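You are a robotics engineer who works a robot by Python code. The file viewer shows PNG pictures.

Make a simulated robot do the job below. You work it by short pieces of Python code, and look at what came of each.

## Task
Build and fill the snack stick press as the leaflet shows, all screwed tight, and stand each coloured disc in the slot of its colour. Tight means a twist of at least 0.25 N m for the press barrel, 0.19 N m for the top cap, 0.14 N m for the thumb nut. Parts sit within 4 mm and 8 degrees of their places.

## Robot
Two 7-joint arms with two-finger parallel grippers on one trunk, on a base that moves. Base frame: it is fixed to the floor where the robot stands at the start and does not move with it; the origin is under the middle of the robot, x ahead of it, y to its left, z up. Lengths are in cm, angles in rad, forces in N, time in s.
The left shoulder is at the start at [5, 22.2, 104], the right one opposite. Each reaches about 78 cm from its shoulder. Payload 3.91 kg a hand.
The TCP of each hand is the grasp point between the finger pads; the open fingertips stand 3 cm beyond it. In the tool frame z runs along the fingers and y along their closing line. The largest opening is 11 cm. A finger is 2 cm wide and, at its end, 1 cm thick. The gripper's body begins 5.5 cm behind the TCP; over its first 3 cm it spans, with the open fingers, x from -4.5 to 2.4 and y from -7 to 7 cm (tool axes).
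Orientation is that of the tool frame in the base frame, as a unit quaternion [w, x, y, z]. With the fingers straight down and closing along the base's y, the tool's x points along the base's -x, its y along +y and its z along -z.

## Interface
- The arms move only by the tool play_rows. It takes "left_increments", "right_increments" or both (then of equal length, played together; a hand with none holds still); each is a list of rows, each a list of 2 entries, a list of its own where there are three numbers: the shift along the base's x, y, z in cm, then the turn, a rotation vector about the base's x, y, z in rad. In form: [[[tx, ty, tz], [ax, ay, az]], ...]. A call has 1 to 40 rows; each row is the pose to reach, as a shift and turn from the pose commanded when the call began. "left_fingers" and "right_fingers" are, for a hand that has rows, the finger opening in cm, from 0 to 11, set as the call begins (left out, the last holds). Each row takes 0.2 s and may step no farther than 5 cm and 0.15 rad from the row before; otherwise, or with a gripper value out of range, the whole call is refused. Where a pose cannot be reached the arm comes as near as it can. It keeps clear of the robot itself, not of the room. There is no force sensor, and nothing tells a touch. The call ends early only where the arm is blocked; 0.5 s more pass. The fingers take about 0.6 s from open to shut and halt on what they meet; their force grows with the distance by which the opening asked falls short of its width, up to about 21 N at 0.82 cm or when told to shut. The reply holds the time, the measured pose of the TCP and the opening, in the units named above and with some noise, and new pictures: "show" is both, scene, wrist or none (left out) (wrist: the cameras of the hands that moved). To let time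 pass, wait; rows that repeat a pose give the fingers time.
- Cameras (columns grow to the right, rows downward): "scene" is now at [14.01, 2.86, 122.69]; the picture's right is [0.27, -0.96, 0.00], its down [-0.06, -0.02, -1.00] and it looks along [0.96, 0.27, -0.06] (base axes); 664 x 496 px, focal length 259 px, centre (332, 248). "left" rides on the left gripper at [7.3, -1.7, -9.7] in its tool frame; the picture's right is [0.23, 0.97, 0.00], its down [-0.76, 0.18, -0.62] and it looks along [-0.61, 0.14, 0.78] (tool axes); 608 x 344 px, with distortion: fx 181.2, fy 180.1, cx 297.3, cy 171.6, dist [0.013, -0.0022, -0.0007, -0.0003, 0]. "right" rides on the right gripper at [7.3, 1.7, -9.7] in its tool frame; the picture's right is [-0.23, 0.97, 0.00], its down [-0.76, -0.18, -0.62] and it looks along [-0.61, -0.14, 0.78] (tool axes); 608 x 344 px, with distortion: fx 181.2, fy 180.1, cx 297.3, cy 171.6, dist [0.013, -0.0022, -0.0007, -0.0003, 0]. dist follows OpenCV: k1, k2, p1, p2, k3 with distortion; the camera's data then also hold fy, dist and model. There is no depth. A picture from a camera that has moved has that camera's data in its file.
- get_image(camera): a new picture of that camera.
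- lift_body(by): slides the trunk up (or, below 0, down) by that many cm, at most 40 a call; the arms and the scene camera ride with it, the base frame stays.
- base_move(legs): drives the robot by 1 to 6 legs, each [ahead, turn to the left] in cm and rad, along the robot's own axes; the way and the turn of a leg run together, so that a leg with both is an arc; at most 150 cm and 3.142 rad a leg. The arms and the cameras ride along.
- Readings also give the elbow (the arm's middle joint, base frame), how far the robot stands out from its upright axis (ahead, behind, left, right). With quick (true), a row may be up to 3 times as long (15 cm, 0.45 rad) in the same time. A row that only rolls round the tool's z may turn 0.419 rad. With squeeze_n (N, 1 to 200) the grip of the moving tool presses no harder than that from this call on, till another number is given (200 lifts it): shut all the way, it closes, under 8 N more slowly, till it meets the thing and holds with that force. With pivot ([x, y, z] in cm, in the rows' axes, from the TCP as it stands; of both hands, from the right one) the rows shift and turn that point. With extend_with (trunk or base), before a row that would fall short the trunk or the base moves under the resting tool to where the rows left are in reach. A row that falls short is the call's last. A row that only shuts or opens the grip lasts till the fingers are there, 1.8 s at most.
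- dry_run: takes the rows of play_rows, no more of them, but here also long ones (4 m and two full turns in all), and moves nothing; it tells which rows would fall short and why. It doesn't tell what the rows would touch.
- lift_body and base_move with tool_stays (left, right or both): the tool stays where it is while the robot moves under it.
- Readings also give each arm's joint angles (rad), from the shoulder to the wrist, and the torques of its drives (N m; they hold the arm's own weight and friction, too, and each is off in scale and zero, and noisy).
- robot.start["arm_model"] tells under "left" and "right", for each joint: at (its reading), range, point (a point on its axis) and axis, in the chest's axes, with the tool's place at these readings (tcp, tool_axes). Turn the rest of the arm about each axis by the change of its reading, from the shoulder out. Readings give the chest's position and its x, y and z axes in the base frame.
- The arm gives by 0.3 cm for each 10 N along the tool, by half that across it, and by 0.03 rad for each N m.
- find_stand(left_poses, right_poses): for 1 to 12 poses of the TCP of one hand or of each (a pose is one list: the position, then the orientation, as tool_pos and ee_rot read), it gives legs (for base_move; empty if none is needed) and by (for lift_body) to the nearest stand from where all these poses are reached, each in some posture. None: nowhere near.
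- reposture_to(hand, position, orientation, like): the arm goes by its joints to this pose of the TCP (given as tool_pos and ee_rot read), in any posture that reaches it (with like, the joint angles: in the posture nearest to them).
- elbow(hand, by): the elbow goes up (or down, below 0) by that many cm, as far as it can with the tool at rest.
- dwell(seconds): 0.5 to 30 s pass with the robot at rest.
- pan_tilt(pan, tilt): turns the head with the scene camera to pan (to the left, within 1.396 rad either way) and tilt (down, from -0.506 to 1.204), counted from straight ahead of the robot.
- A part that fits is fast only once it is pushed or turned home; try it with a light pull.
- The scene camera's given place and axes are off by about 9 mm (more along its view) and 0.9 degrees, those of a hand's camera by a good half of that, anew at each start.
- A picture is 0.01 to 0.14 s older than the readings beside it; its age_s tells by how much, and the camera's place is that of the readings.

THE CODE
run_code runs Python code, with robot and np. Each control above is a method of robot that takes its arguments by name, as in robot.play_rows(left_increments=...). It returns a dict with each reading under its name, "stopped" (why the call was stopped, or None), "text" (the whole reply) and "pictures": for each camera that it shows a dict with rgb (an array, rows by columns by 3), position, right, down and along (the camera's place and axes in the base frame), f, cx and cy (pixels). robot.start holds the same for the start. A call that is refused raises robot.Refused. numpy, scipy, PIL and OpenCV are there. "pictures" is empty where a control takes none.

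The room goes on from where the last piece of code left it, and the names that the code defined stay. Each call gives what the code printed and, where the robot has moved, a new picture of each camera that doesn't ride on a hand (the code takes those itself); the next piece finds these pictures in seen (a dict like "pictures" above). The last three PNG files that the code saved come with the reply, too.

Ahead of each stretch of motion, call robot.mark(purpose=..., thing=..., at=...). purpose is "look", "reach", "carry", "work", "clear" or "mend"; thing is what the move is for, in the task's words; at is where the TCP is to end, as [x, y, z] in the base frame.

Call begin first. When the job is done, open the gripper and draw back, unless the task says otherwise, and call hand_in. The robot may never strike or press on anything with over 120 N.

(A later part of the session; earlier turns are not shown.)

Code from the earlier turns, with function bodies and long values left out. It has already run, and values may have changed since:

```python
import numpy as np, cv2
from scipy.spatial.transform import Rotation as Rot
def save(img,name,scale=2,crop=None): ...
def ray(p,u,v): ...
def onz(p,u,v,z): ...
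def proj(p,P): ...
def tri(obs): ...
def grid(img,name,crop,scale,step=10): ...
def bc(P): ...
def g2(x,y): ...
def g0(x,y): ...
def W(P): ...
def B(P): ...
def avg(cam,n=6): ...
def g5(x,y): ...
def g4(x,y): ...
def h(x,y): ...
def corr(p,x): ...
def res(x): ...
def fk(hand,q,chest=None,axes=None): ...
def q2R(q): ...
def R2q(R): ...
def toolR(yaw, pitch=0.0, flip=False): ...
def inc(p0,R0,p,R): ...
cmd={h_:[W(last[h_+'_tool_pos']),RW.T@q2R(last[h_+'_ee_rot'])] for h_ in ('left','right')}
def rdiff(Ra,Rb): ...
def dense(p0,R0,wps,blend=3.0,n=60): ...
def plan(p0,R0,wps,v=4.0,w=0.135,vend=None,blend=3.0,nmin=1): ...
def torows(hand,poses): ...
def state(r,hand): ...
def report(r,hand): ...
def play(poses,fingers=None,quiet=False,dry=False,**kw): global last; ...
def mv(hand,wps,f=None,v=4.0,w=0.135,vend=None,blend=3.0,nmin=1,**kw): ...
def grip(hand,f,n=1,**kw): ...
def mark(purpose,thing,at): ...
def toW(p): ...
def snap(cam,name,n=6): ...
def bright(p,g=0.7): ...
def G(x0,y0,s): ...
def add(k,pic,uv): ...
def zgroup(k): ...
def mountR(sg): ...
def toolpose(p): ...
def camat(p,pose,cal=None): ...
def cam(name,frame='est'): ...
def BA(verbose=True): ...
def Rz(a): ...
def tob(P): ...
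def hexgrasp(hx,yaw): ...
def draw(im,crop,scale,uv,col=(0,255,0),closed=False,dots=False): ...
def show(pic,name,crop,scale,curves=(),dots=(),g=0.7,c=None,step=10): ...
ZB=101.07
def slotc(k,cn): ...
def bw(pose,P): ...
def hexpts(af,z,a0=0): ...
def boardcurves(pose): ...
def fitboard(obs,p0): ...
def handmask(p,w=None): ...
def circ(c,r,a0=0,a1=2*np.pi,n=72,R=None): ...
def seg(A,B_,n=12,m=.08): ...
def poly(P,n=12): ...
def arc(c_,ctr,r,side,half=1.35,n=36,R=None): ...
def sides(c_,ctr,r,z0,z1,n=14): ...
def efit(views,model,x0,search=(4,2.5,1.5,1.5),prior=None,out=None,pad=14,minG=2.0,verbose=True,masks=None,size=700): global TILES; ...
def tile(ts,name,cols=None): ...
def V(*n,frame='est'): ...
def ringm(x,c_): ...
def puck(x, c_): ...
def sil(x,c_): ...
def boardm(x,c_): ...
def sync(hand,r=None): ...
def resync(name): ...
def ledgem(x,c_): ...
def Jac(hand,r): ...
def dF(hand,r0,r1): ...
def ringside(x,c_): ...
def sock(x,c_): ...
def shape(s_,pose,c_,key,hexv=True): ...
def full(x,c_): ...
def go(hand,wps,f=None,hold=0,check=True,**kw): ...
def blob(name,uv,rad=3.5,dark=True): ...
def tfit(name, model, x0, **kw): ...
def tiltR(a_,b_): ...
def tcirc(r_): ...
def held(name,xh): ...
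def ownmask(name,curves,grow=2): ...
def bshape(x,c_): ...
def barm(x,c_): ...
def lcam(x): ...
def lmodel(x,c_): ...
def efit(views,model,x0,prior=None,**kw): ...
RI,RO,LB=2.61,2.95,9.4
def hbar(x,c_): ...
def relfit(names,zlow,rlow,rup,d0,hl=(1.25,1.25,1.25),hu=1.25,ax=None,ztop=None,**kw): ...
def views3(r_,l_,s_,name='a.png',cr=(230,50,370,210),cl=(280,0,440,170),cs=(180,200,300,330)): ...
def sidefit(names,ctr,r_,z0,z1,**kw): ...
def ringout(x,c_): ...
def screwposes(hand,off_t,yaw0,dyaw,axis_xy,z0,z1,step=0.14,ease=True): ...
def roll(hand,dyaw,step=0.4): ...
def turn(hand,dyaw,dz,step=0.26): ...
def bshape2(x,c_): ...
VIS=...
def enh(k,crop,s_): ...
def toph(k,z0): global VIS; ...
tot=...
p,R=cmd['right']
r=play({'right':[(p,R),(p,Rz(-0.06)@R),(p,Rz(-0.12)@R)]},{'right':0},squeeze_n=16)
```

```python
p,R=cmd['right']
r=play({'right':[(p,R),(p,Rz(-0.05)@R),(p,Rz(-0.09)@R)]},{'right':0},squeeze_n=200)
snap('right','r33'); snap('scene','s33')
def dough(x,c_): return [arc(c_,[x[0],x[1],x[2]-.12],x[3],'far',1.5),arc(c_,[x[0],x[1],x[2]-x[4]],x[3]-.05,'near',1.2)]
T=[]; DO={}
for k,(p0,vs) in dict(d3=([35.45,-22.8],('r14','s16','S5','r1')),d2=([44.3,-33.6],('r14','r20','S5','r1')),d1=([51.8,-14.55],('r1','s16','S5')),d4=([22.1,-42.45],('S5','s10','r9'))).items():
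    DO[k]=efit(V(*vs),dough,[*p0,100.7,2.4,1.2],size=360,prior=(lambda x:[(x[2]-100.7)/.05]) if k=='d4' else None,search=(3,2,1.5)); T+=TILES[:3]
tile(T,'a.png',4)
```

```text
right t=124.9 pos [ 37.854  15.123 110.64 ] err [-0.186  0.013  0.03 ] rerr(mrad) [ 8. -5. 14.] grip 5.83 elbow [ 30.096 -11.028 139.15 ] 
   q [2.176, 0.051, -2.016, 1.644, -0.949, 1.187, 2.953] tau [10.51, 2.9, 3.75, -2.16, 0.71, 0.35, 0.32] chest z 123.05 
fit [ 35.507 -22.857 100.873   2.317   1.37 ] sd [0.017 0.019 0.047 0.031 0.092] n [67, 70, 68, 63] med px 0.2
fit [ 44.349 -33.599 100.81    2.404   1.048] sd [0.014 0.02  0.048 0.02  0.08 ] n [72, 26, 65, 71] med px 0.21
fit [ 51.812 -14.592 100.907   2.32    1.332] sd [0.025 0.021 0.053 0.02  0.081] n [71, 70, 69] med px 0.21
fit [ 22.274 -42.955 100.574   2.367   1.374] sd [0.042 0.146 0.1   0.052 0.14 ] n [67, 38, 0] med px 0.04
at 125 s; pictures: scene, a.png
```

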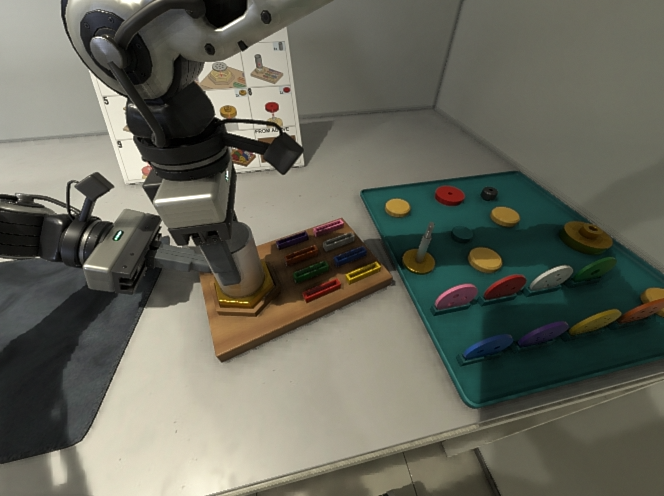

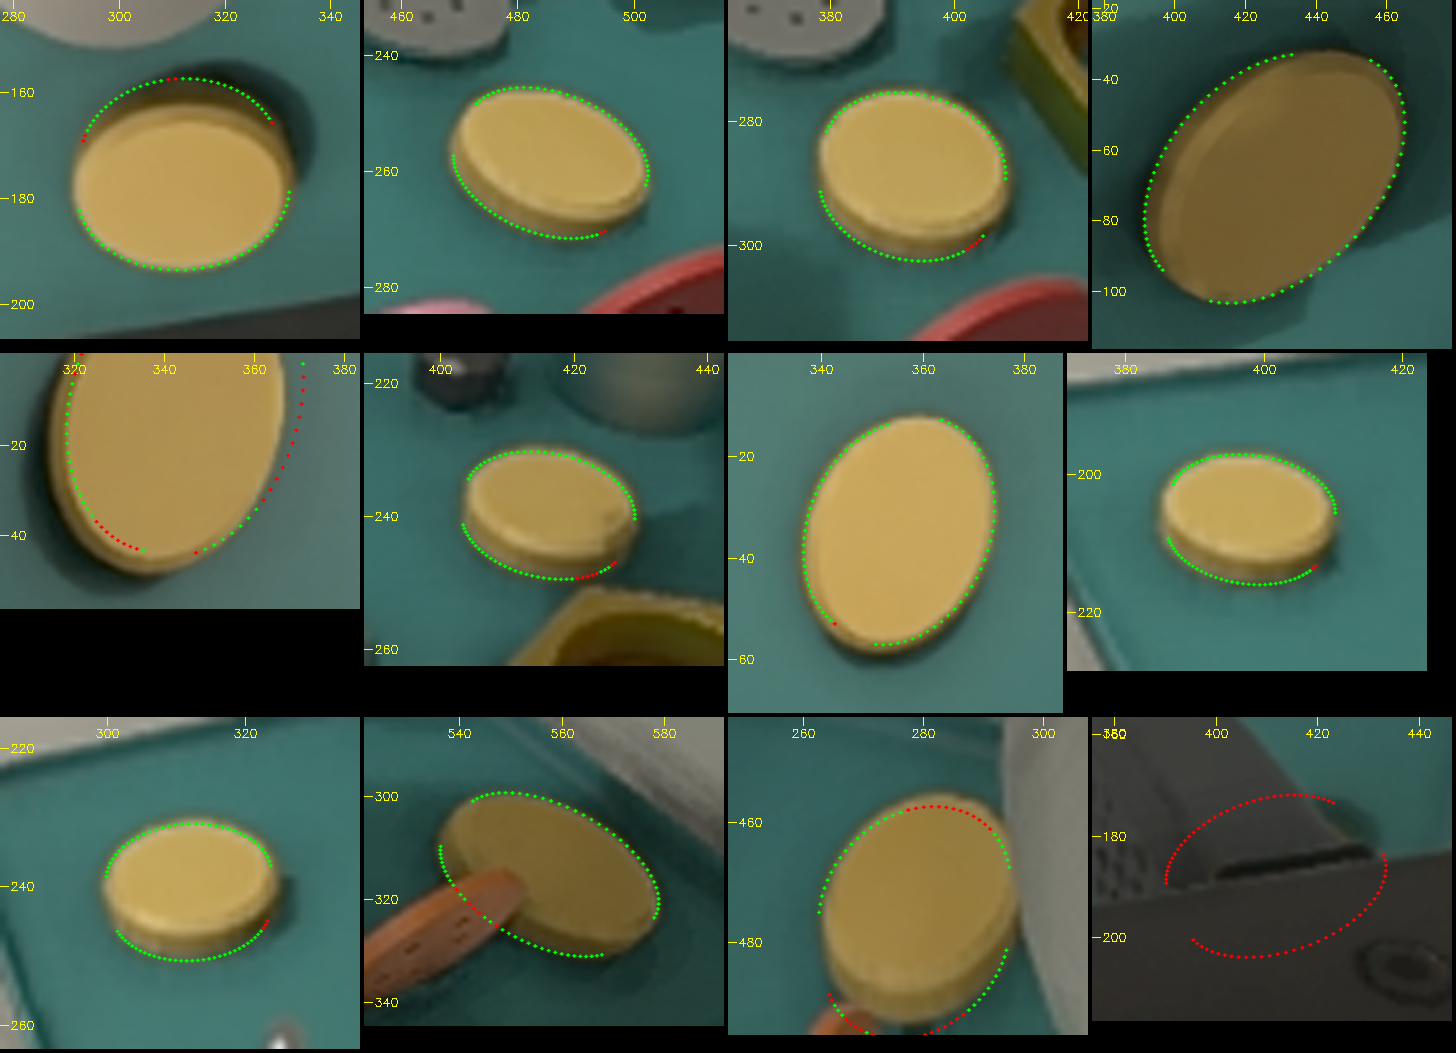

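```python
snap('left','l12')
views3('r33','l12','s33')
for k in ('s22','s30','s31','s32','s33'):
    VIS={}; c_=cam(k); xb_=efit([(k,c_)],bshape2,[37.85,15.06,.245,.2],search=(2,1.5),verbose=False,prior=lambda x:(x[3]-.2)/.01); print(k,xb_)
tile([show(k,None,(290,60,410,170),4,step=20) for k in ('l2','l9','l12')]+[show(k,None,(205,250,290,325),5.6,step=20) for k in ('s19','s30','s33')],'b.png',3)
```

```text
s22 [37.872 15.056  0.246  0.204]
s30 [37.862 15.046  0.246  0.205]
s31 [37.857 15.046  0.246  0.205]
s32 [37.857 15.052  0.246  0.204]
s33 [37.864 15.058  0.246  0.204]
at 125 s; pictures: a.png, b.png
```

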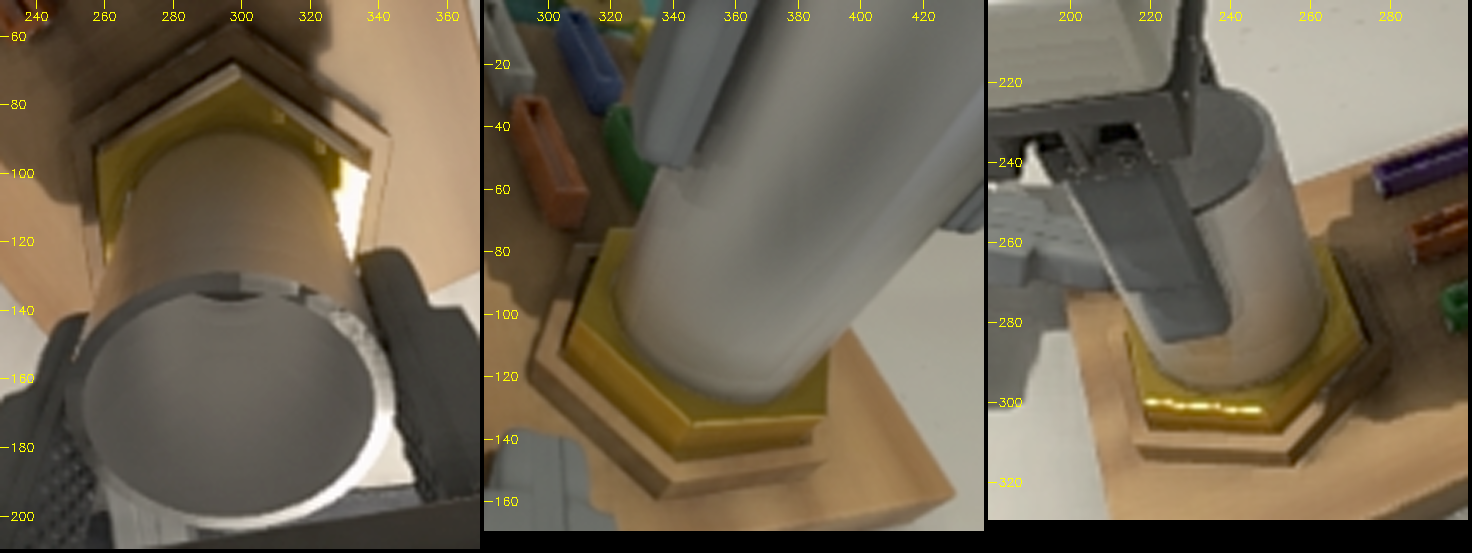

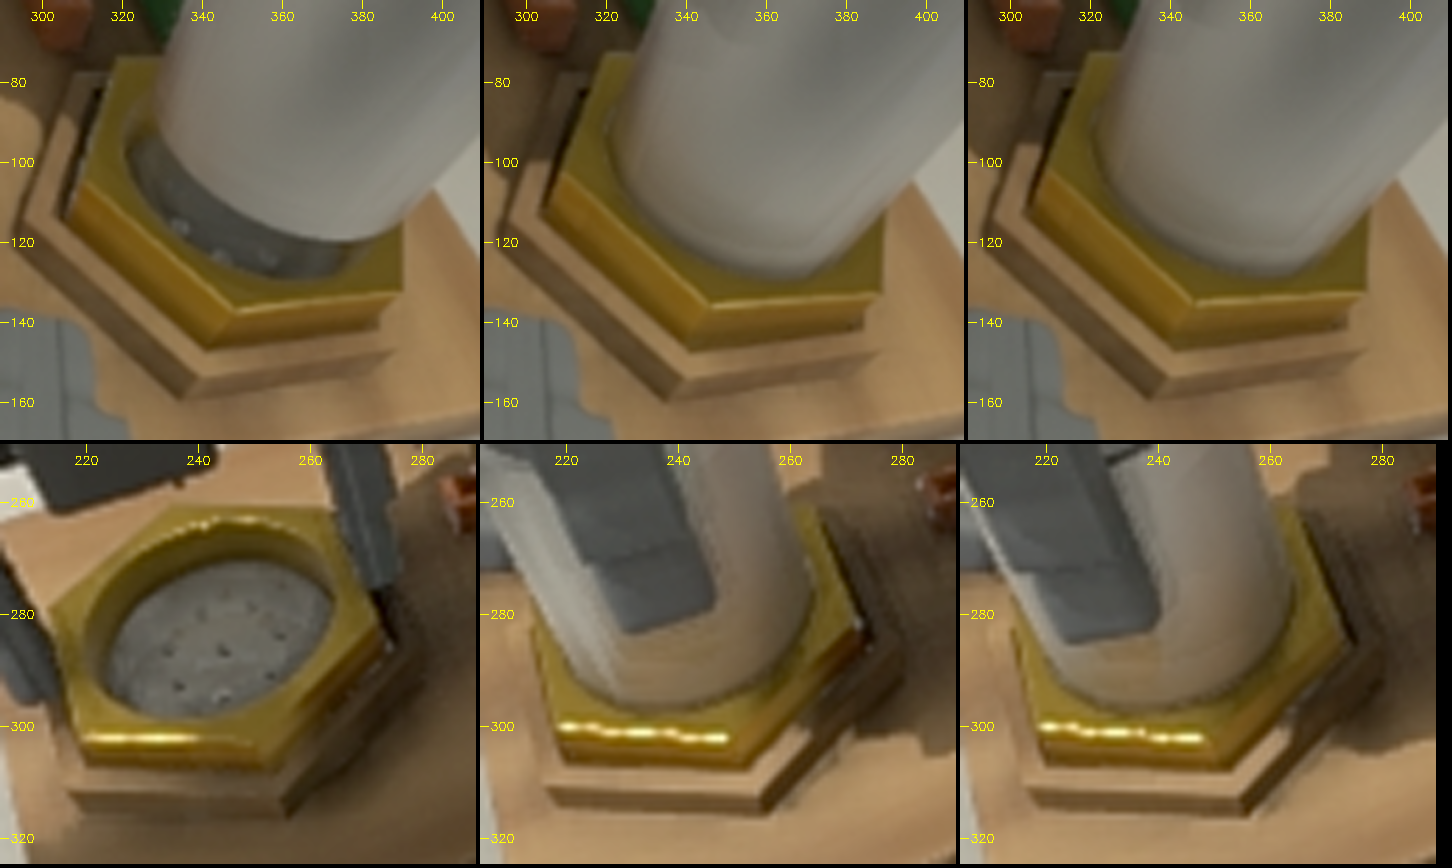

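```python
p,R=cmd['right']
ps=[(p,Rz(-a_)@R) for a_ in (0.07,0.15,0.2)]
d=play({'right':ps},dry=True)
if 'every row' in d['text']:
    r=play({'right':ps})
    r=robot.dwell(seconds=0.5); last=r; report(r,'right')
    snap('right','r34'); snap('scene','s34'); snap('left','l13'); views3('r34','l13','s34')
```

```text
dry 3 rows: every row is in reach
right t=125.8 pos [ 37.907  15.253 110.72 ] err [-0.133  0.143  0.11 ] rerr(mrad) [ 1. -6. 26.] grip 5.89 elbow [ 27.25   -8.532 142.66 ] 
   q [2.339, -0.047, -2.197, 1.644, -0.712, 1.045, 2.997] tau [10.11, 3.41, 2.86, -3.34, 0.94, 0.45, 0.69] chest z 123.05 
right t=126.3 pos [ 37.907  15.253 110.72 ] err [-0.133  0.143  0.11 ] rerr(mrad) [ 0. -4. 24.] grip 5.91 elbow [ 27.42   -8.224 142.73 ] 
   q [2.34, -0.047, -2.197, 1.644, -0.71, 1.047, 2.998] tau [10.13, 3.82, 2.79, -3.23, 0.77, 0.42, 0.64] chest z 123.05
at 126 s; pictures: scene, a.png
```

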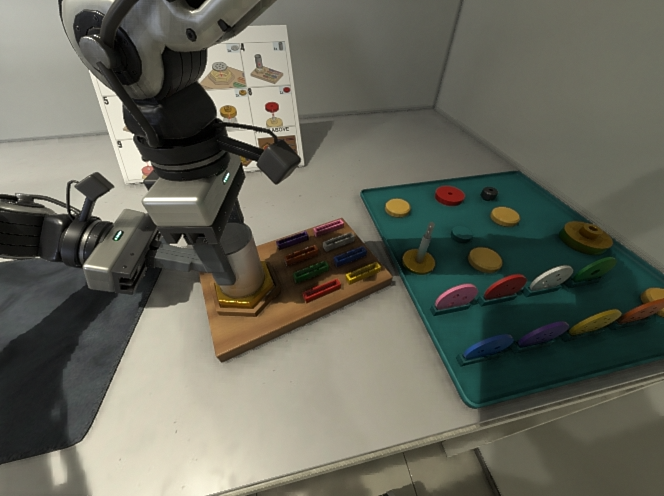

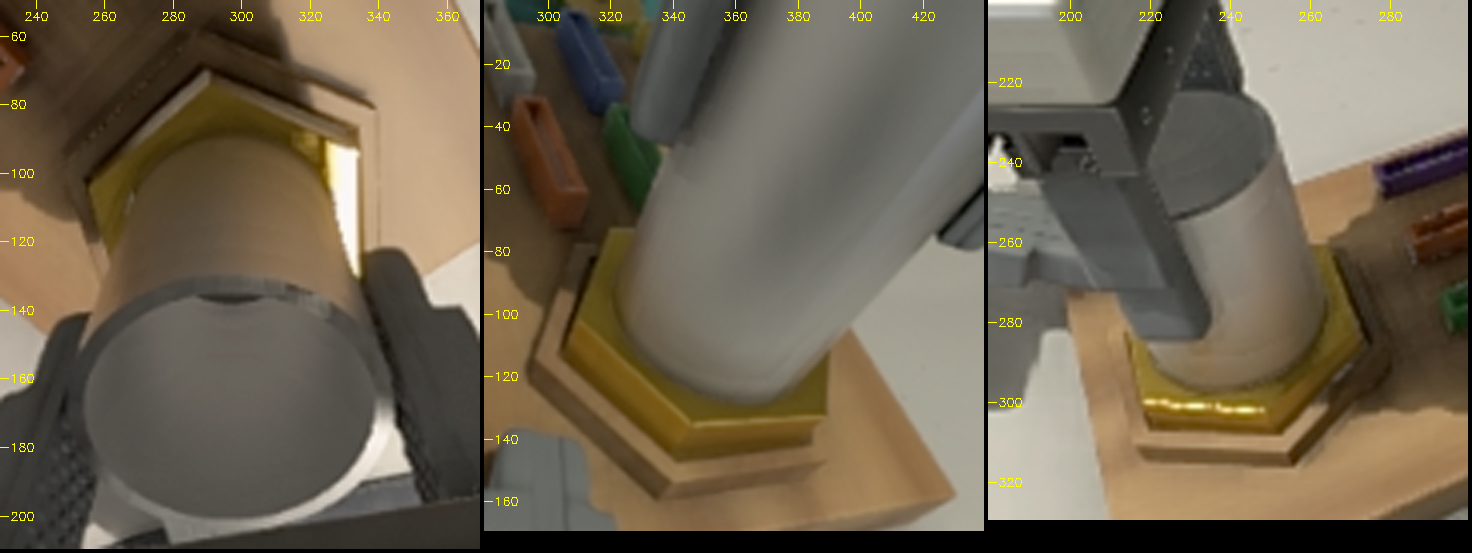

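```python
cmd['right'][0]=cmd['right'][0]+[-0.2,0.06,0.04]
p,R=cmd['right']
mark('clear','press barrel',p+[0,0,6])
play({'right':[(p,Rz(0.02)@R)]},{'right':6.9})
Rd=toolR(-np.pi-0.1); ZD=103.25
def dpos(k): return np.array([DO[k][0],DO[k][1],ZD])
pd_=dpos('d1')
mark('reach','dough piece 1',pd_)
go('right',[(p+[0,0,6.2],toolR(-4.8),2),([47,-4,114.5],toolR(-3.9),8),(pd_+[0,0,4],Rd,2.5),(pd_,Rd)],v=4.2,vend=.2)
snap('right','r35'); snap('scene','s35')
def dsil(x,c_): return [arc(c_,[x[0],x[1],x[2]-.12],2.36,'far',1.5),arc(c_,[x[0],x[1],x[2]-1.25],2.31,'near',1.2)]
xd=tfit('r35',lambda x,c_:dough([*x],c_),[0,0,-2.45,2.38,1.25],prior=lambda x:[(x[2]+2.45)/.1,(x[4]-1.25)/.1],size=600); T=list(TILES)
xtop=efit(V('s35'),lambda x,c_:[circ(x[:3],RI),circ(x[:3],RO)],[37.85,15.1,111.5],search=(2,1.5,1.2),size=600); T+=TILES
tile(T,'a.png')
```

```text
right t=127.0 pos [ 37.891  15.162 110.79 ] err [ 0.051 -0.008  0.14 ] rerr(mrad) [ 1. -2.  3.] grip 6.88 elbow [ 27.153  -8.32  142.55 ] 
   q [2.335, -0.045, -2.197, 1.641, -0.709, 1.051, 2.995] tau [10.9, 3.53, 3.0, -4.15, 0.0, -0.02, 0.03] chest z 123.05 
right t=130.9 pos [ 51.8   -14.661 103.42 ] err [-0.013 -0.069  0.17 ] rerr(mrad) [ 4.  1. -0.] grip 6.88 elbow [ 28.213 -29.202 130.69 ] 
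   q [1.941, 0.693, -2.185, 1.436, -1.222, 1.257, 0.717] tau [12.74, -1.93, 5.05, -2.06, -0.11, -0.1, 0.02] chest z 123.05 
fit [ 0.203 -0.059 -2.469  2.383  1.04 ] sd [0.115 0.033 0.2   0.046 0.148] n [71] med px 0.04
fit [ 38.023  15.07  111.415] sd [0.089 0.029 0.078] n [129] med px 0.08
at 131 s; pictures: scene, a.png
```

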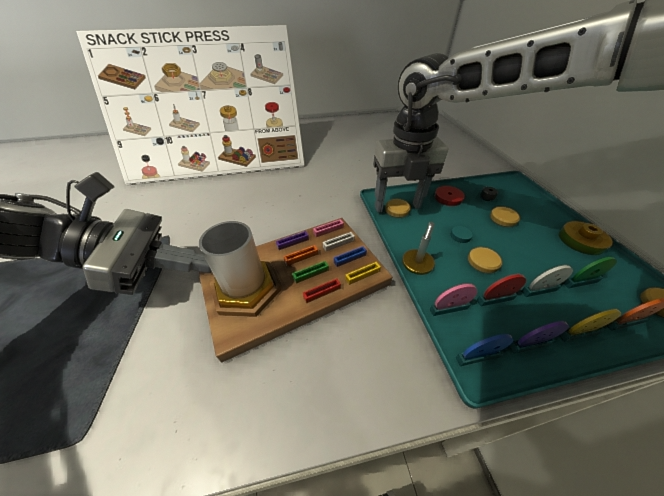

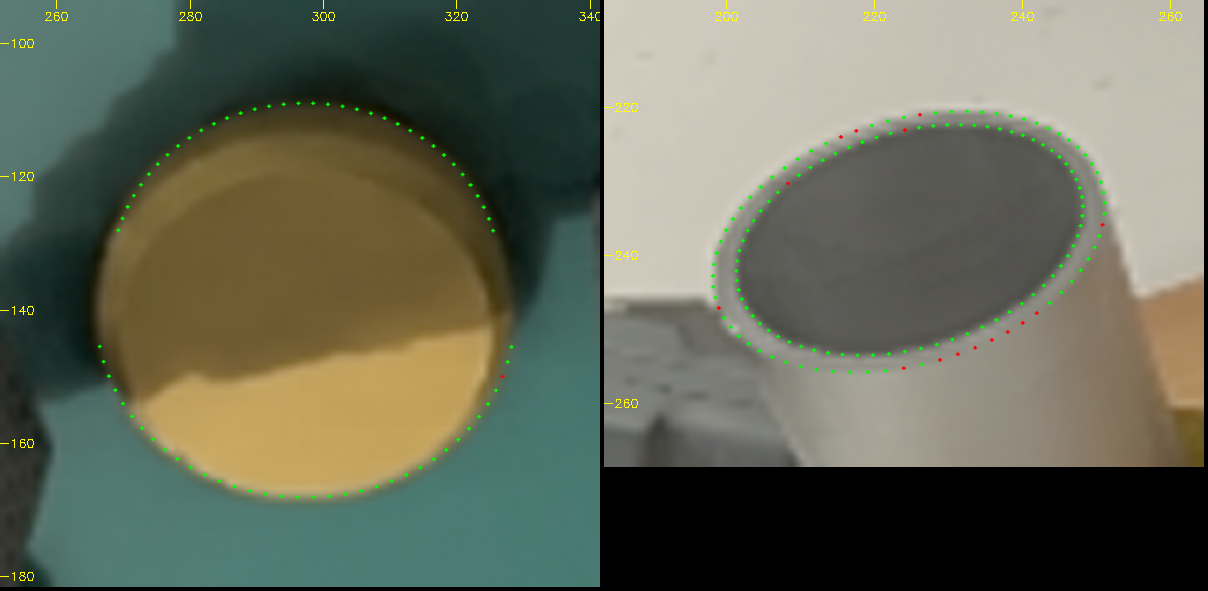

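```python
ZD=102.93
play({'right':[(dpos('d1'),Rd)]},quiet=True)
r=grip('right',0,squeeze_n=8)
snap('right','r36')
def dough2(x,c_): # x,y,z of top face, r, r top face, bevel, band
    return [circ(x[:3],x[4]),arc(c_,[x[0],x[1],x[2]-x[5]],x[3],'far',1.3),arc(c_,[x[0],x[1],x[2]-x[5]-x[6]],x[3],'near',1.2)]
xd=tfit('r36',dough2,[0,0,-2.3,2.42,2.15,.25,.9],prior=lambda x:[(x[3]-r['right_gripper_width']/2-.02)/.01,(x[5]-.25)/.03],out='a.png',search=(2,1.5,1.2))
```

```text
right t=132.9 pos [ 51.809 -14.611 103.09 ] err [-0.003 -0.019  0.16 ] rerr(mrad) [ 3. -3. -2.] grip 4.77 elbow [ 28.237 -28.693 130.32 ] 
   q [1.934, 0.691, -2.185, 1.435, -1.227, 1.248, 0.717] tau [12.5, -1.42, 5.31, -2.64, 0.03, 0.02, -0.05] chest z 123.05 
fit [-0.084  0.043 -2.209  2.404  2.167  0.305  1.05 ] sd [0.114 0.033 0.187 0.02  0.037 0.043 0.17 ] n [122] med px 0.03
at 133 s; pictures: scene, a.png
```

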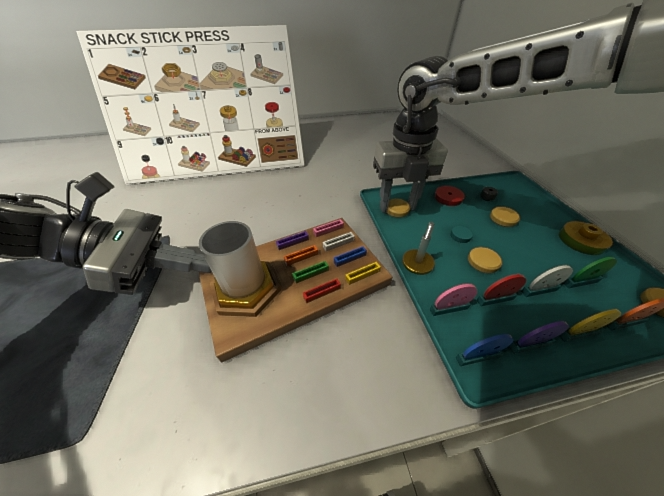

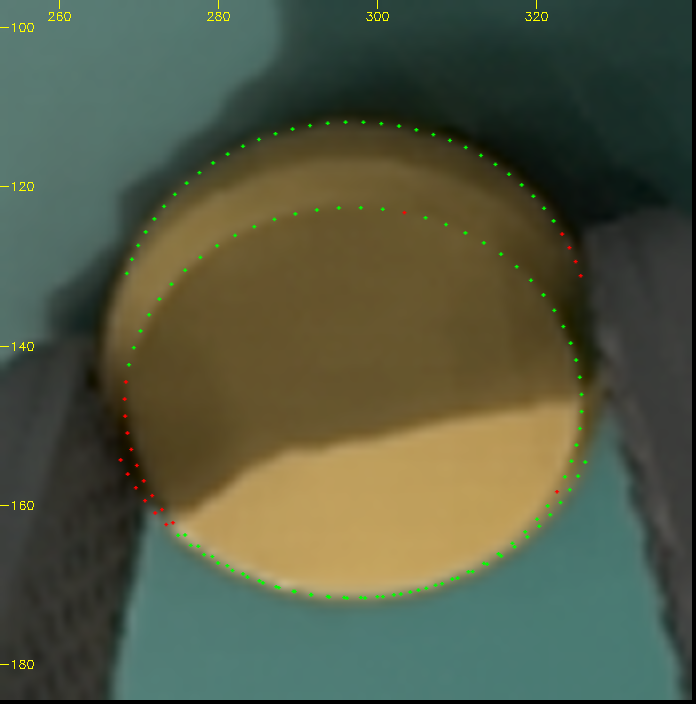

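```python
AX=np.array([37.95,15.16]); ZT=111.45; Ra=toolR(-np.pi+0.15)
def dgh(x,c_): return [circ(x[:3],2.165),arc(c_,[x[0],x[1],x[2]-.3],2.40,'far',1.3),arc(c_,[x[0],x[1],x[2]-1.25],2.40,'near',1.2)]
def tocmd(off,R): return R@(np.array(off)*[1,-1,-1])
def dough_hover(k,xd,via):
    o=tocmd([xd[0],0,0],Ra); ph=np.array([AX[0]-o[0],AX[1]-o[1],ZT+3.67+.55])
    mark('carry','dough piece',ph)
    go('right',via+[(ph+[0.6,-3.5,1.3],Ra,2.5),(ph,Ra)],v=4.2,vend=.2)
def dough_meas(rn,sn,xd):
    snap('right',rn); snap('scene',sn)
    xd=tfit(rn,dgh,xd[:3],prior=lambda x:(x[2]-xd[2])/.02,search=(2,1.5,1.2),size=480); T=list(TILES); hd=held(rn,xd)
    body=[circ(hd,2.17)[0],circ(hd-[0,0,.3],2.4)[0],circ(hd-[0,0,1.25],2.4)[0]]
    xr=efit(V(rn),lambda x,c_:[circ(x[:3],RI,n=100),arc(c_,x[:3],RO,'far',1.7),arc(c_,x[:3],RO,'near',1.3)],[*AX,ZT],masks=[ownmask(rn,body,1)],prior=lambda x:(x[2]-ZT)/.05,search=(2.5,1.5,1.2),size=480); T+=TILES
    xs1=efit(V(sn),dgh,hd+[-.1,-.1,0],prior=lambda x:(x[2]-hd[2])/.01,search=(2,1.5),size=480,verbose=False)
    body=[circ(xs1,2.17)[0],circ(xs1-[0,0,.3],2.4)[0],circ(xs1-[0,0,1.25],2.4)[0]]; T+=TILES
    xs2=efit(V(sn),lambda x,c_:[circ(x[:3],RI,n=100)],[37.99,15.06,ZT],masks=[ownmask(sn,body,1)],prior=lambda x:(x[2]-xr[2])/.01,search=(2,1.5),size=480,verbose=False); T+=TILES
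    print('dough',hd,'wrist shift',xr-hd,'head shift',xs2-xs1); tile(T,'a.png',4)
    return xr-hd,xs2-xs1
dough_hover('d1',xd,[(dpos('d1')+[0,0,6],Rd,4),([46,-3,115],toolR(-np.pi+.05),8)])
sw,sh=dough_meas('r37','s37',xd)
```

```text
right t=135.9 pos [ 37.936  15.349 115.65 ] err [-0.097  0.177 -0.02 ] rerr(mrad) [ 4. -0. -1.] grip 4.76 elbow [ 29.935 -12.    139.33 ] 
   q [2.173, 0.091, -1.874, 1.578, -0.958, 1.365, 1.196] tau [10.83, 2.98, 4.75, -3.72, -0.06, -0.08, 0.0] chest z 123.05 
fit [-0.067  0.032 -2.226] sd [0.02  0.016 0.031] n [112] med px 0.01
fit [ 37.842  15.253 111.45 ] sd [0.03  0.019 0.091] n [62] med px 0.0
dough [ 37.939  15.403 113.41 ] wrist shift [-0.098 -0.15  -1.96 ] head shift [-0.231 -0.199 -1.955]
at 136 s; pictures: scene, a.png
```

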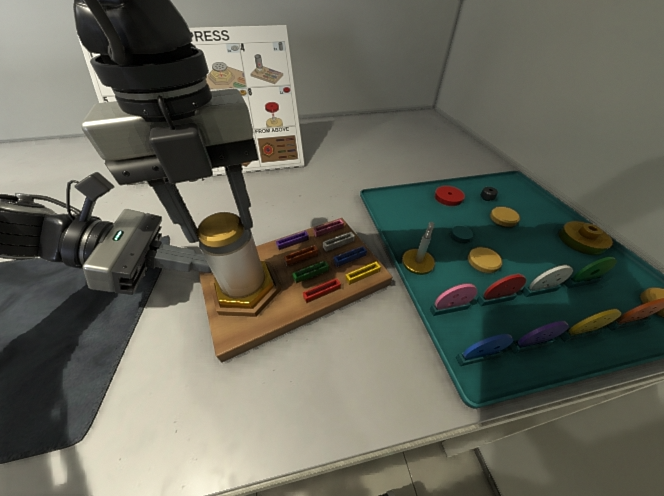

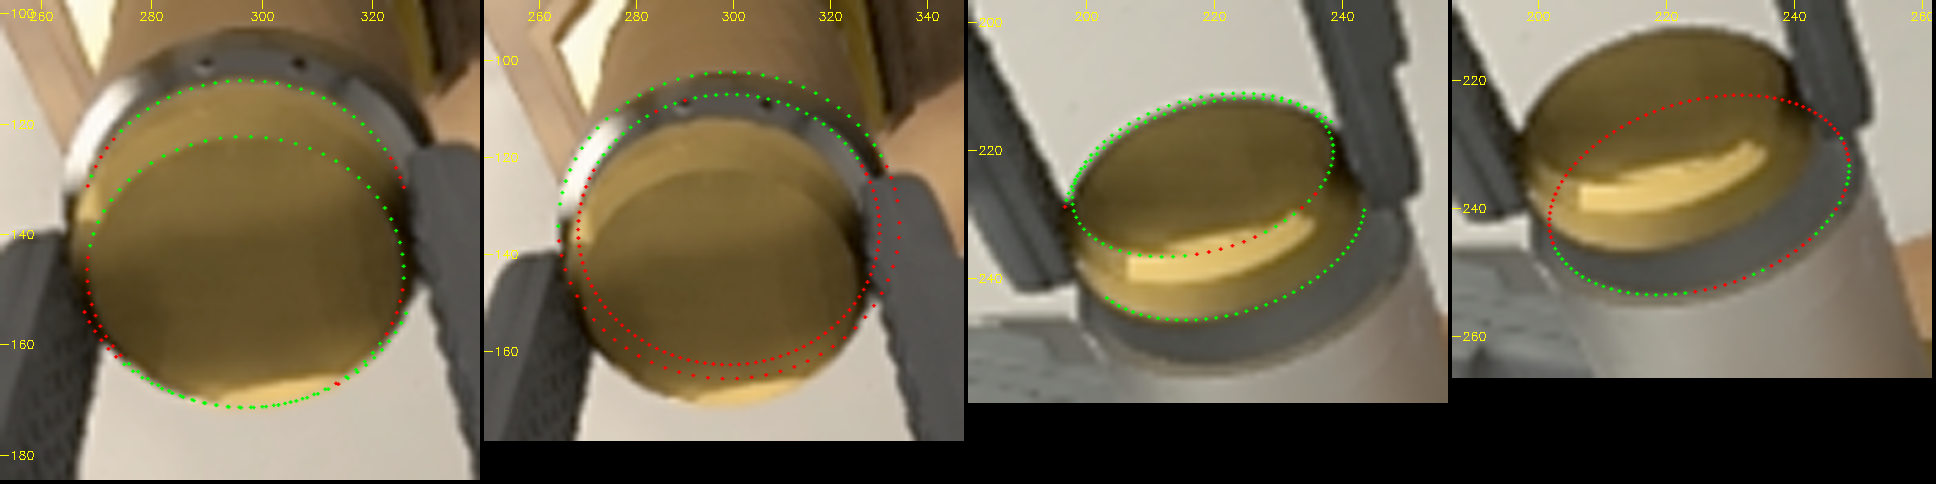

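```python
def dough_drop(sw,rn,sn):
    p,R=cmd['right']; dz=sw[2]+0.78+0.08   # dough top to fingertips is 0.78
    p1=p+[sw[0],sw[1],0]; r0=last
    mv('right',[(p1+[0,0,dz*.35],R,.15),(p1+[0,0,dz],R)],v=0.7,quiet=True); report(last,'right'); dF('right',r0,last)
    snap('right',rn+'a'); t0=show(rn+'a',None,(240,70,360,190),4,step=20)
    grip('right',6.2,quiet=True)
    snap('right',rn); snap('scene',sn)
    tile([t0,show(rn,None,(240,70,360,190),4,step=20,g=.5),show(sn,None,(180,190,300,320),3.7,step=20)],'b.png')
dough_drop(sw,'r38','s38')
```

```text
right t=136.9 pos [ 37.91   14.917 114.75 ] err [-0.026 -0.106  0.18 ] rerr(mrad) [ 4. -0. -1.] grip 4.76 elbow [ 30.451 -12.114 138.97 ] 
   q [2.161, 0.098, -1.887, 1.602, -0.974, 1.34, 1.206] tau [10.89, 2.31, 4.08, -3.25, 0.0, 0.03, 0.02] chest z 123.05 
   force by hand (N) [-0.6 -0.2 -1.8] torque [-0.07 -0.05 -0.02]
at 137 s; pictures: scene, b.png
```

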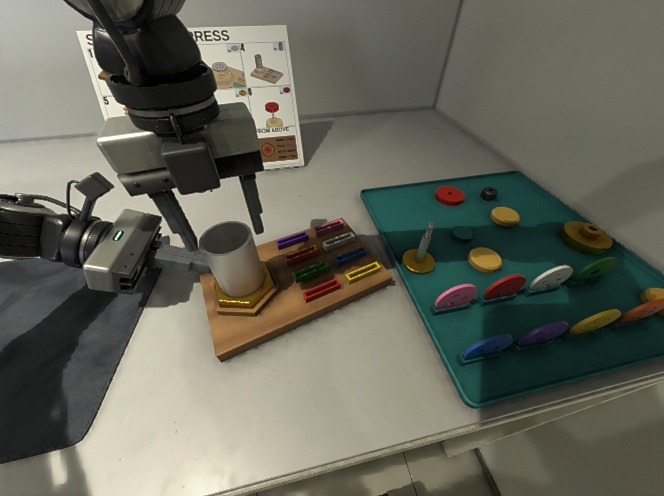

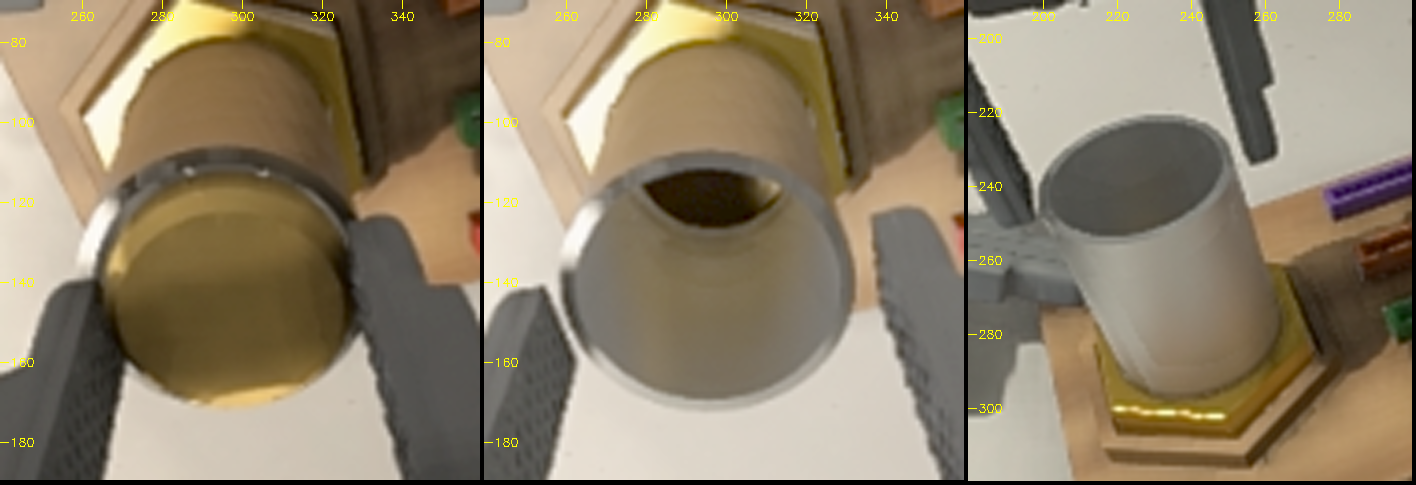

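```python
def level(rn,zexp):
    xr=efit(V(rn),lambda x,c_:[circ(x[:3],RI,n=100),arc(c_,x[:3],RO,'far',1.7),arc(c_,x[:3],RO,'near',1.3)],[*AX,ZT],search=(3,2,1.5,1.2),verbose=False)
    im=show(rn,None,(255,95,340,175),7,[circ([xr[0],xr[1],zexp-.3],2.4)[0],circ([xr[0],xr[1],zexp],2.165)[0]],g=.45,step=20)
    print('barrel top',xr,'rel. TCP',xr-cam(rn)['tool'][0],'rel. cmd',xr-cmd['right'][0]); return im
im=level('r38',103.5)
p,R=cmd['right']; pd_=dpos('d3')
mark('reach','dough piece 2',pd_)
go('right',[(p+[0,-1,2.0],R,1.5),([36.5,-14,114.5],Rd,5),(pd_+[0,0.3,9],Rd,4),(pd_+[0,0,3],Rd,1),(pd_,Rd)],v=4.2,vend=.2)
snap('right','r39'); snap('scene','s39')
xd=tfit('r39',dgh,[0,0,-2.25],prior=lambda x:(x[2]+2.25)/.1,search=(4,2.5,1.5,1.2),size=560); tile([im]+TILES,'a.png')
```

```text
barrel top [ 37.858  15.165 111.545] rel. TCP [-0.112  0.162 -3.109] rel. cmd [-0.077  0.142 -3.025]
right t=140.9 pos [ 35.313 -22.742 103.09 ] err [-0.194  0.115  0.16 ] rerr(mrad) [ 1. -2.  2.] grip 6.26 elbow [ 12.937 -40.578 125.88 ] 
   q [2.093, 1.368, -2.18, 2.119, -1.534, 1.435, 0.831] tau [7.16, -4.23, 5.27, -0.55, -0.01, 0.04, 0.01] chest z 123.09 
fit [-0.037 -0.116 -2.244] sd [0.026 0.015 0.042] n [133] med px 0.0
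at 141 s; pictures: scene, a.png
```

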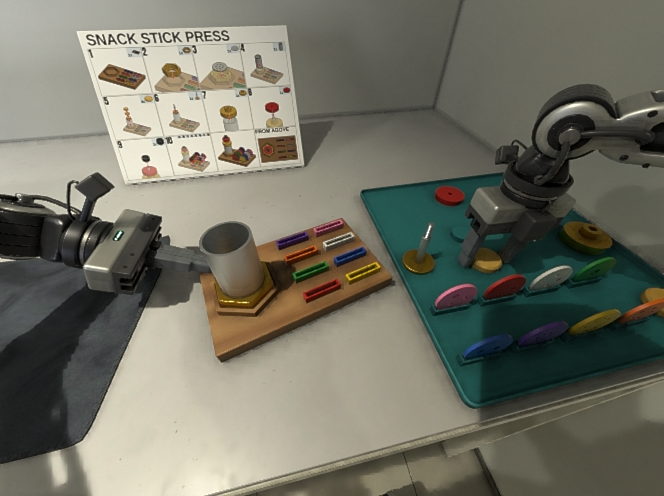

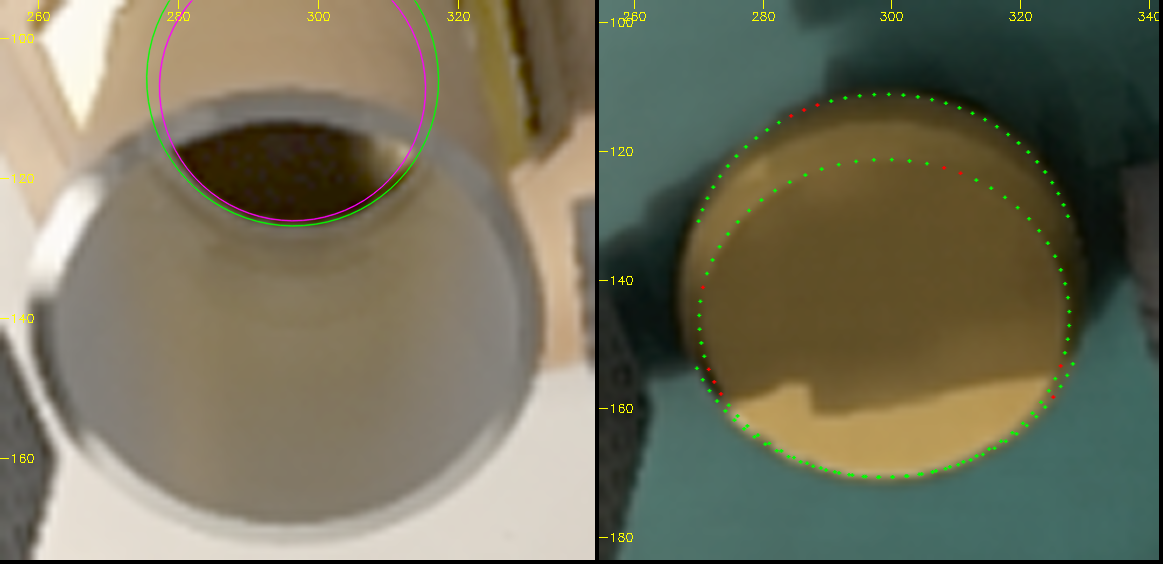

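```python
AX=np.array([37.87,15.19]); ZT=111.52
def dough_carry(rn,via):
    r=grip('right',0,squeeze_n=8,quiet=True); snap('right',rn)
    xd=tfit(rn,dgh,[0,0,-2.25],prior=lambda x:(x[2]+2.25)/.1,search=(3,2,1.5,1.2),size=480); t0=TILES[0]; print('grip',r['right_gripper_width'])
    assert 4.6<r['right_gripper_width']<4.95 and abs(xd[0])<.4
    o=tocmd([xd[0],0,0],Ra); ph=np.array([AX[0]-o[0],AX[1]-o[1],ZT+3.02])
    mark('carry','dough piece',ph)
    go('right',via+[(ph+[0,0,3.2],Ra,2),(ph,Ra)],v=4.2,vend=.12)
    k=rn+'b'; snap('right',k)
    xd=tfit(k,dgh,xd,prior=lambda x:(x[2]-xd[2])/.02,search=(2,1.5,1.2),size=480); hd=held(k,xd)
    body=[circ(hd,2.17)[0],circ(hd-[0,0,.3],2.4)[0],circ(hd-[0,0,1.25],2.4)[0]]
    xr=efit(V(k),lambda x,c_:[arc(c_,x[:3],RO,'near',1.4),sides(c_,x,RO,x[2]-6,x[2]-1,12)],[*AX,ZT],masks=[ownmask(k,body,1)],prior=lambda x:(x[2]-ZT)/.05,search=(2.5,1.5,1.2),size=480)
    print('shift',xr-hd); tile([t0]+TILES+[show(k,None,(240,70,360,190),4,step=20)],'a.png'); return xr-hd
p=cmd['right'][0]
sw=dough_carry('r40',[(p+[0,0,11],Rd,5),([37,-3,116.5],toolR(-np.pi+.05),6)])
```

```text
fit [-0.125  0.031 -2.283] sd [0.029 0.017 0.044] n [113] med px 0.01
grip 4.76
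right t=145.7 pos [ 37.976  15.289 114.76 ] err [-0.017  0.081  0.22 ] rerr(mrad) [ 4.  2. -2.] grip 4.76 elbow [ 31.507 -12.752 136.55 ] 
   q [2.073, 0.115, -1.787, 1.595, -1.066, 1.422, 1.257] tau [10.3, 1.78, 4.03, -3.44, -0.15, -0.11, -0.08] chest z 123.03 
fit [-0.13   0.021 -2.305] sd [0.019 0.016 0.033] n [111] med px 0.02
fit [ 37.906  15.166 111.519] sd [0.028 0.017 0.085] n [47] med px 0.0
shift [ 0.073 -0.06  -0.903]
at 146 s; pictures: scene, a.png
```

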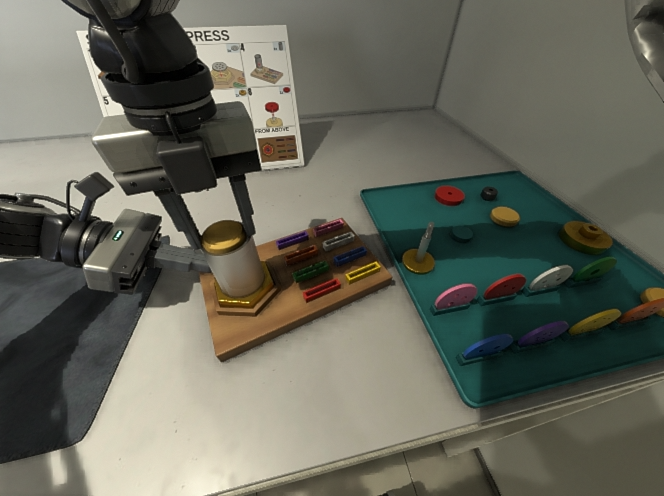

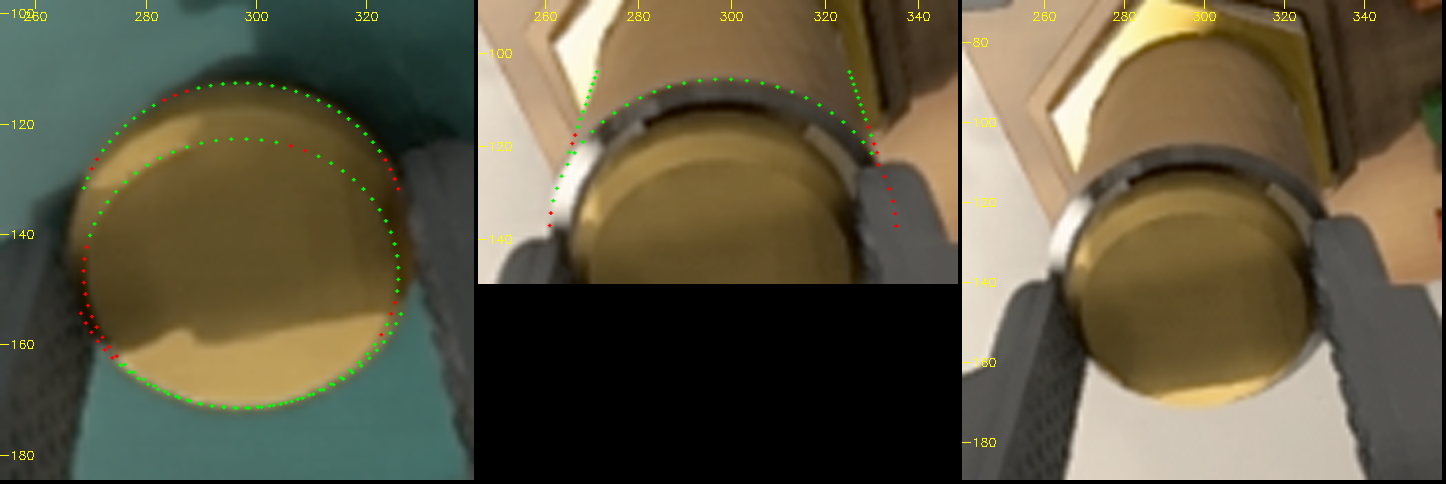

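```python
grip('right',6.2,quiet=True); snap('right','r41'); im=level('r41',104.92)
p,R=cmd['right']; pd_=dpos('d2')
mark('reach','dough piece 3',pd_)
go('right',[(p+[0,-1,2.0],R,1.5),([42.5,-16,114.5],Rd,7),(pd_+[0,0,5],Rd,3),(pd_,Rd)],v=4.4,vend=.2)
snap('right','r42'); snap('scene','s42')
xd=tfit('r42',dgh,[0,0,-2.25],prior=lambda x:(x[2]+2.25)/.1,search=(4,2.5,1.5,1.2),size=560); tile([im]+TILES,'a.png')
```

```text
barrel top [ 37.85   15.079 111.487] rel. TCP [-0.101 -0.021 -3.096] rel. cmd [-0.144 -0.13  -3.053]
right t=149.9 pos [ 44.274 -33.602 103.01 ] err [-0.075 -0.003  0.08 ] rerr(mrad) [-3.  3. -2.] grip 6.2 elbow [ 16.431 -39.146 126.49 ] 
   q [1.955, 1.246, -2.096, 1.541, -1.447, 1.421, 0.37] tau [8.79, -3.29, 5.62, -0.85, -0.13, -0.1, 0.04] chest z 123.02 
fit [ 0.03  -0.207 -2.227] sd [0.024 0.014 0.04 ] n [137] med px 0.0
at 150 s; pictures: scene, a.png
```

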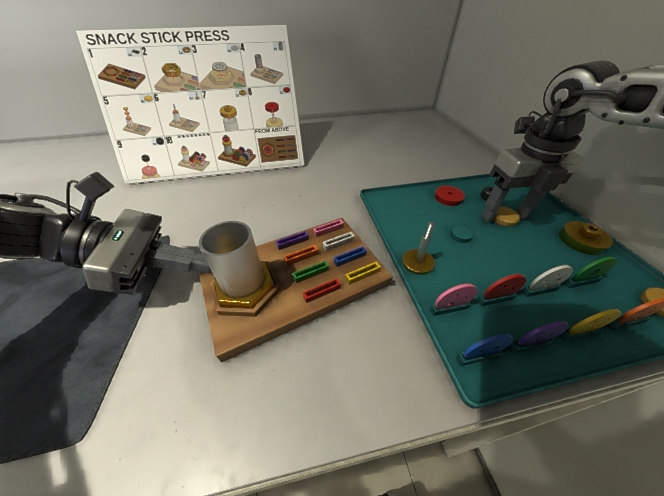

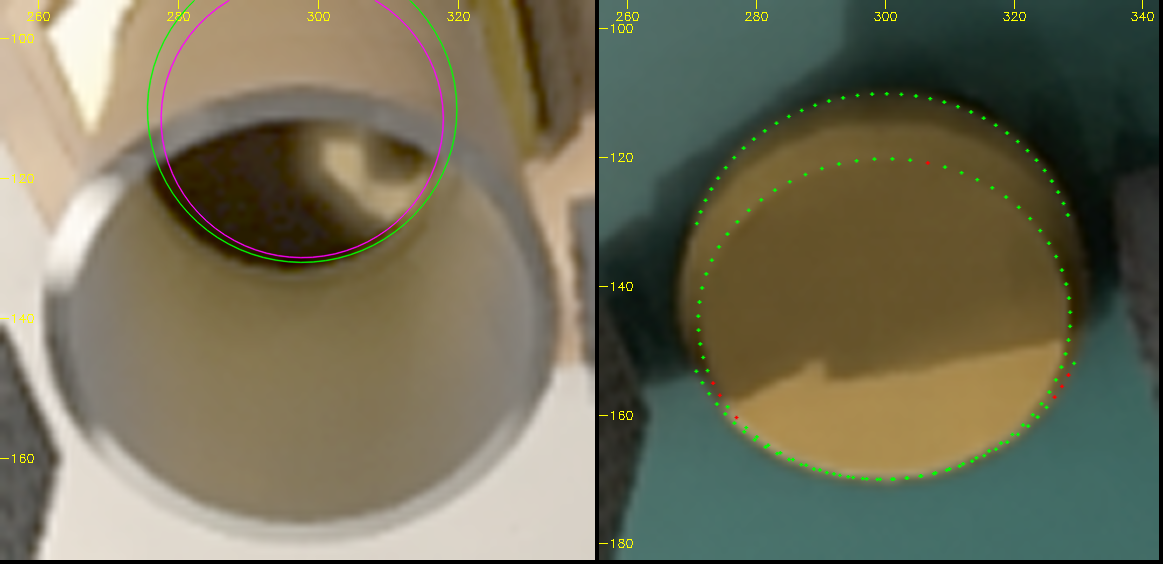

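```python
p=cmd['right'][0]
sw=dough_carry('r43',[(p+[0,0,8],Rd,5),([42.5,-12,116],toolR(-np.pi),8)])
# standing discs: centre x, y, z, yaw of the normal, radius, thickness
def discR(yw,lean=0.): return Rz(yw)@Rot.from_euler('y',np.pi/2+lean).as_matrix()   # local z = normal, local -x = up
def discm(x,c_):
    R=discR(x[3],x[6] if len(x)>6 else 0); n_=R[:,2]; ctr=np.array(x[:3]); s_=np.sign(n_@(c_['position']-ctr))
    d=(c_['position']-ctr)@R; a0=np.arctan2(d[1],d[0])
    front=circ(ctr+s_*n_*x[5]/2,x[4],np.pi-2.0,np.pi+2.0,50,R)
    key=('d',id(c_)); 
    if key not in VIS:
        t=np.linspace(np.pi-2.0,np.pi+2.0,50); VIS[key]=np.hypot(d[0],d[1])*np.cos(t-a0)-x[4]>.25*np.linalg.norm(d)
    back=circ(ctr-s_*n_*x[5]/2,x[4],np.pi-2.0,np.pi+2.0,50,R); m=VIS[key]
    return [front,(back[0][m],back[1][m])]
for k,uv5,uv2 in (('b',(381,388),(673,508)),('v',(437,364),(787,500)),('y',(488,343),(899,494)),('o',(533,325),(1008,486)),('p',(355,335),(659,459)),('r',(405,318),(766,453)),('w',(451,303),(868,447)),('g',(491,288),(970,443))):
    print(k,tri([(cam('S5'),uv5[0],uv5[1]+3),(cam('S2'),*g2(*uv2))]))
```

```text
fit [-0.003  0.038 -2.244] sd [0.028 0.017 0.045] n [119] med px 0.0
grip 4.84
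right t=155.1 pos [ 37.834  15.207 114.69 ] err [-0.039  0.017  0.15 ] rerr(mrad) [ 0.  0. -2.] grip 4.8 elbow [ 31.392 -12.954 137.   ] 
   q [2.08, 0.112, -1.789, 1.595, -1.063, 1.422, 1.258] tau [10.59, 2.52, 4.42, -2.66, -0.07, 0.02, 0.0] chest z 122.85 
fit [-0.017  0.006 -2.262] sd [0.017 0.016 0.033] n [97] med px 0.02
fit [ 37.851  15.073 111.507] sd [0.028 0.018 0.085] n [51] med px 0.0
shift [ 0.027 -0.109 -0.889]
b (array([ 22.268, -12.627, 102.09 ]), [0.12, 0.12])
v (array([ 22.065, -20.082, 102.175]), [0.07, 0.07])
y (array([ 21.774, -27.614, 102.206]), [0.12, 0.12])
o (array([ 21.407, -34.949, 102.394]), [0.09, 0.09])
p (array([ 28.986, -12.71 , 102.258]), [0.08, 0.08])
r (array([ 28.71 , -20.193, 102.254]), [0.04, 0.04])
w (array([ 28.243, -27.5  , 102.418]), [0.02, 0.02])
g (array([ 28.27 , -35.155, 102.158]), [0.03, 0.03])
at 155 s; pictures: scene, a.png
```

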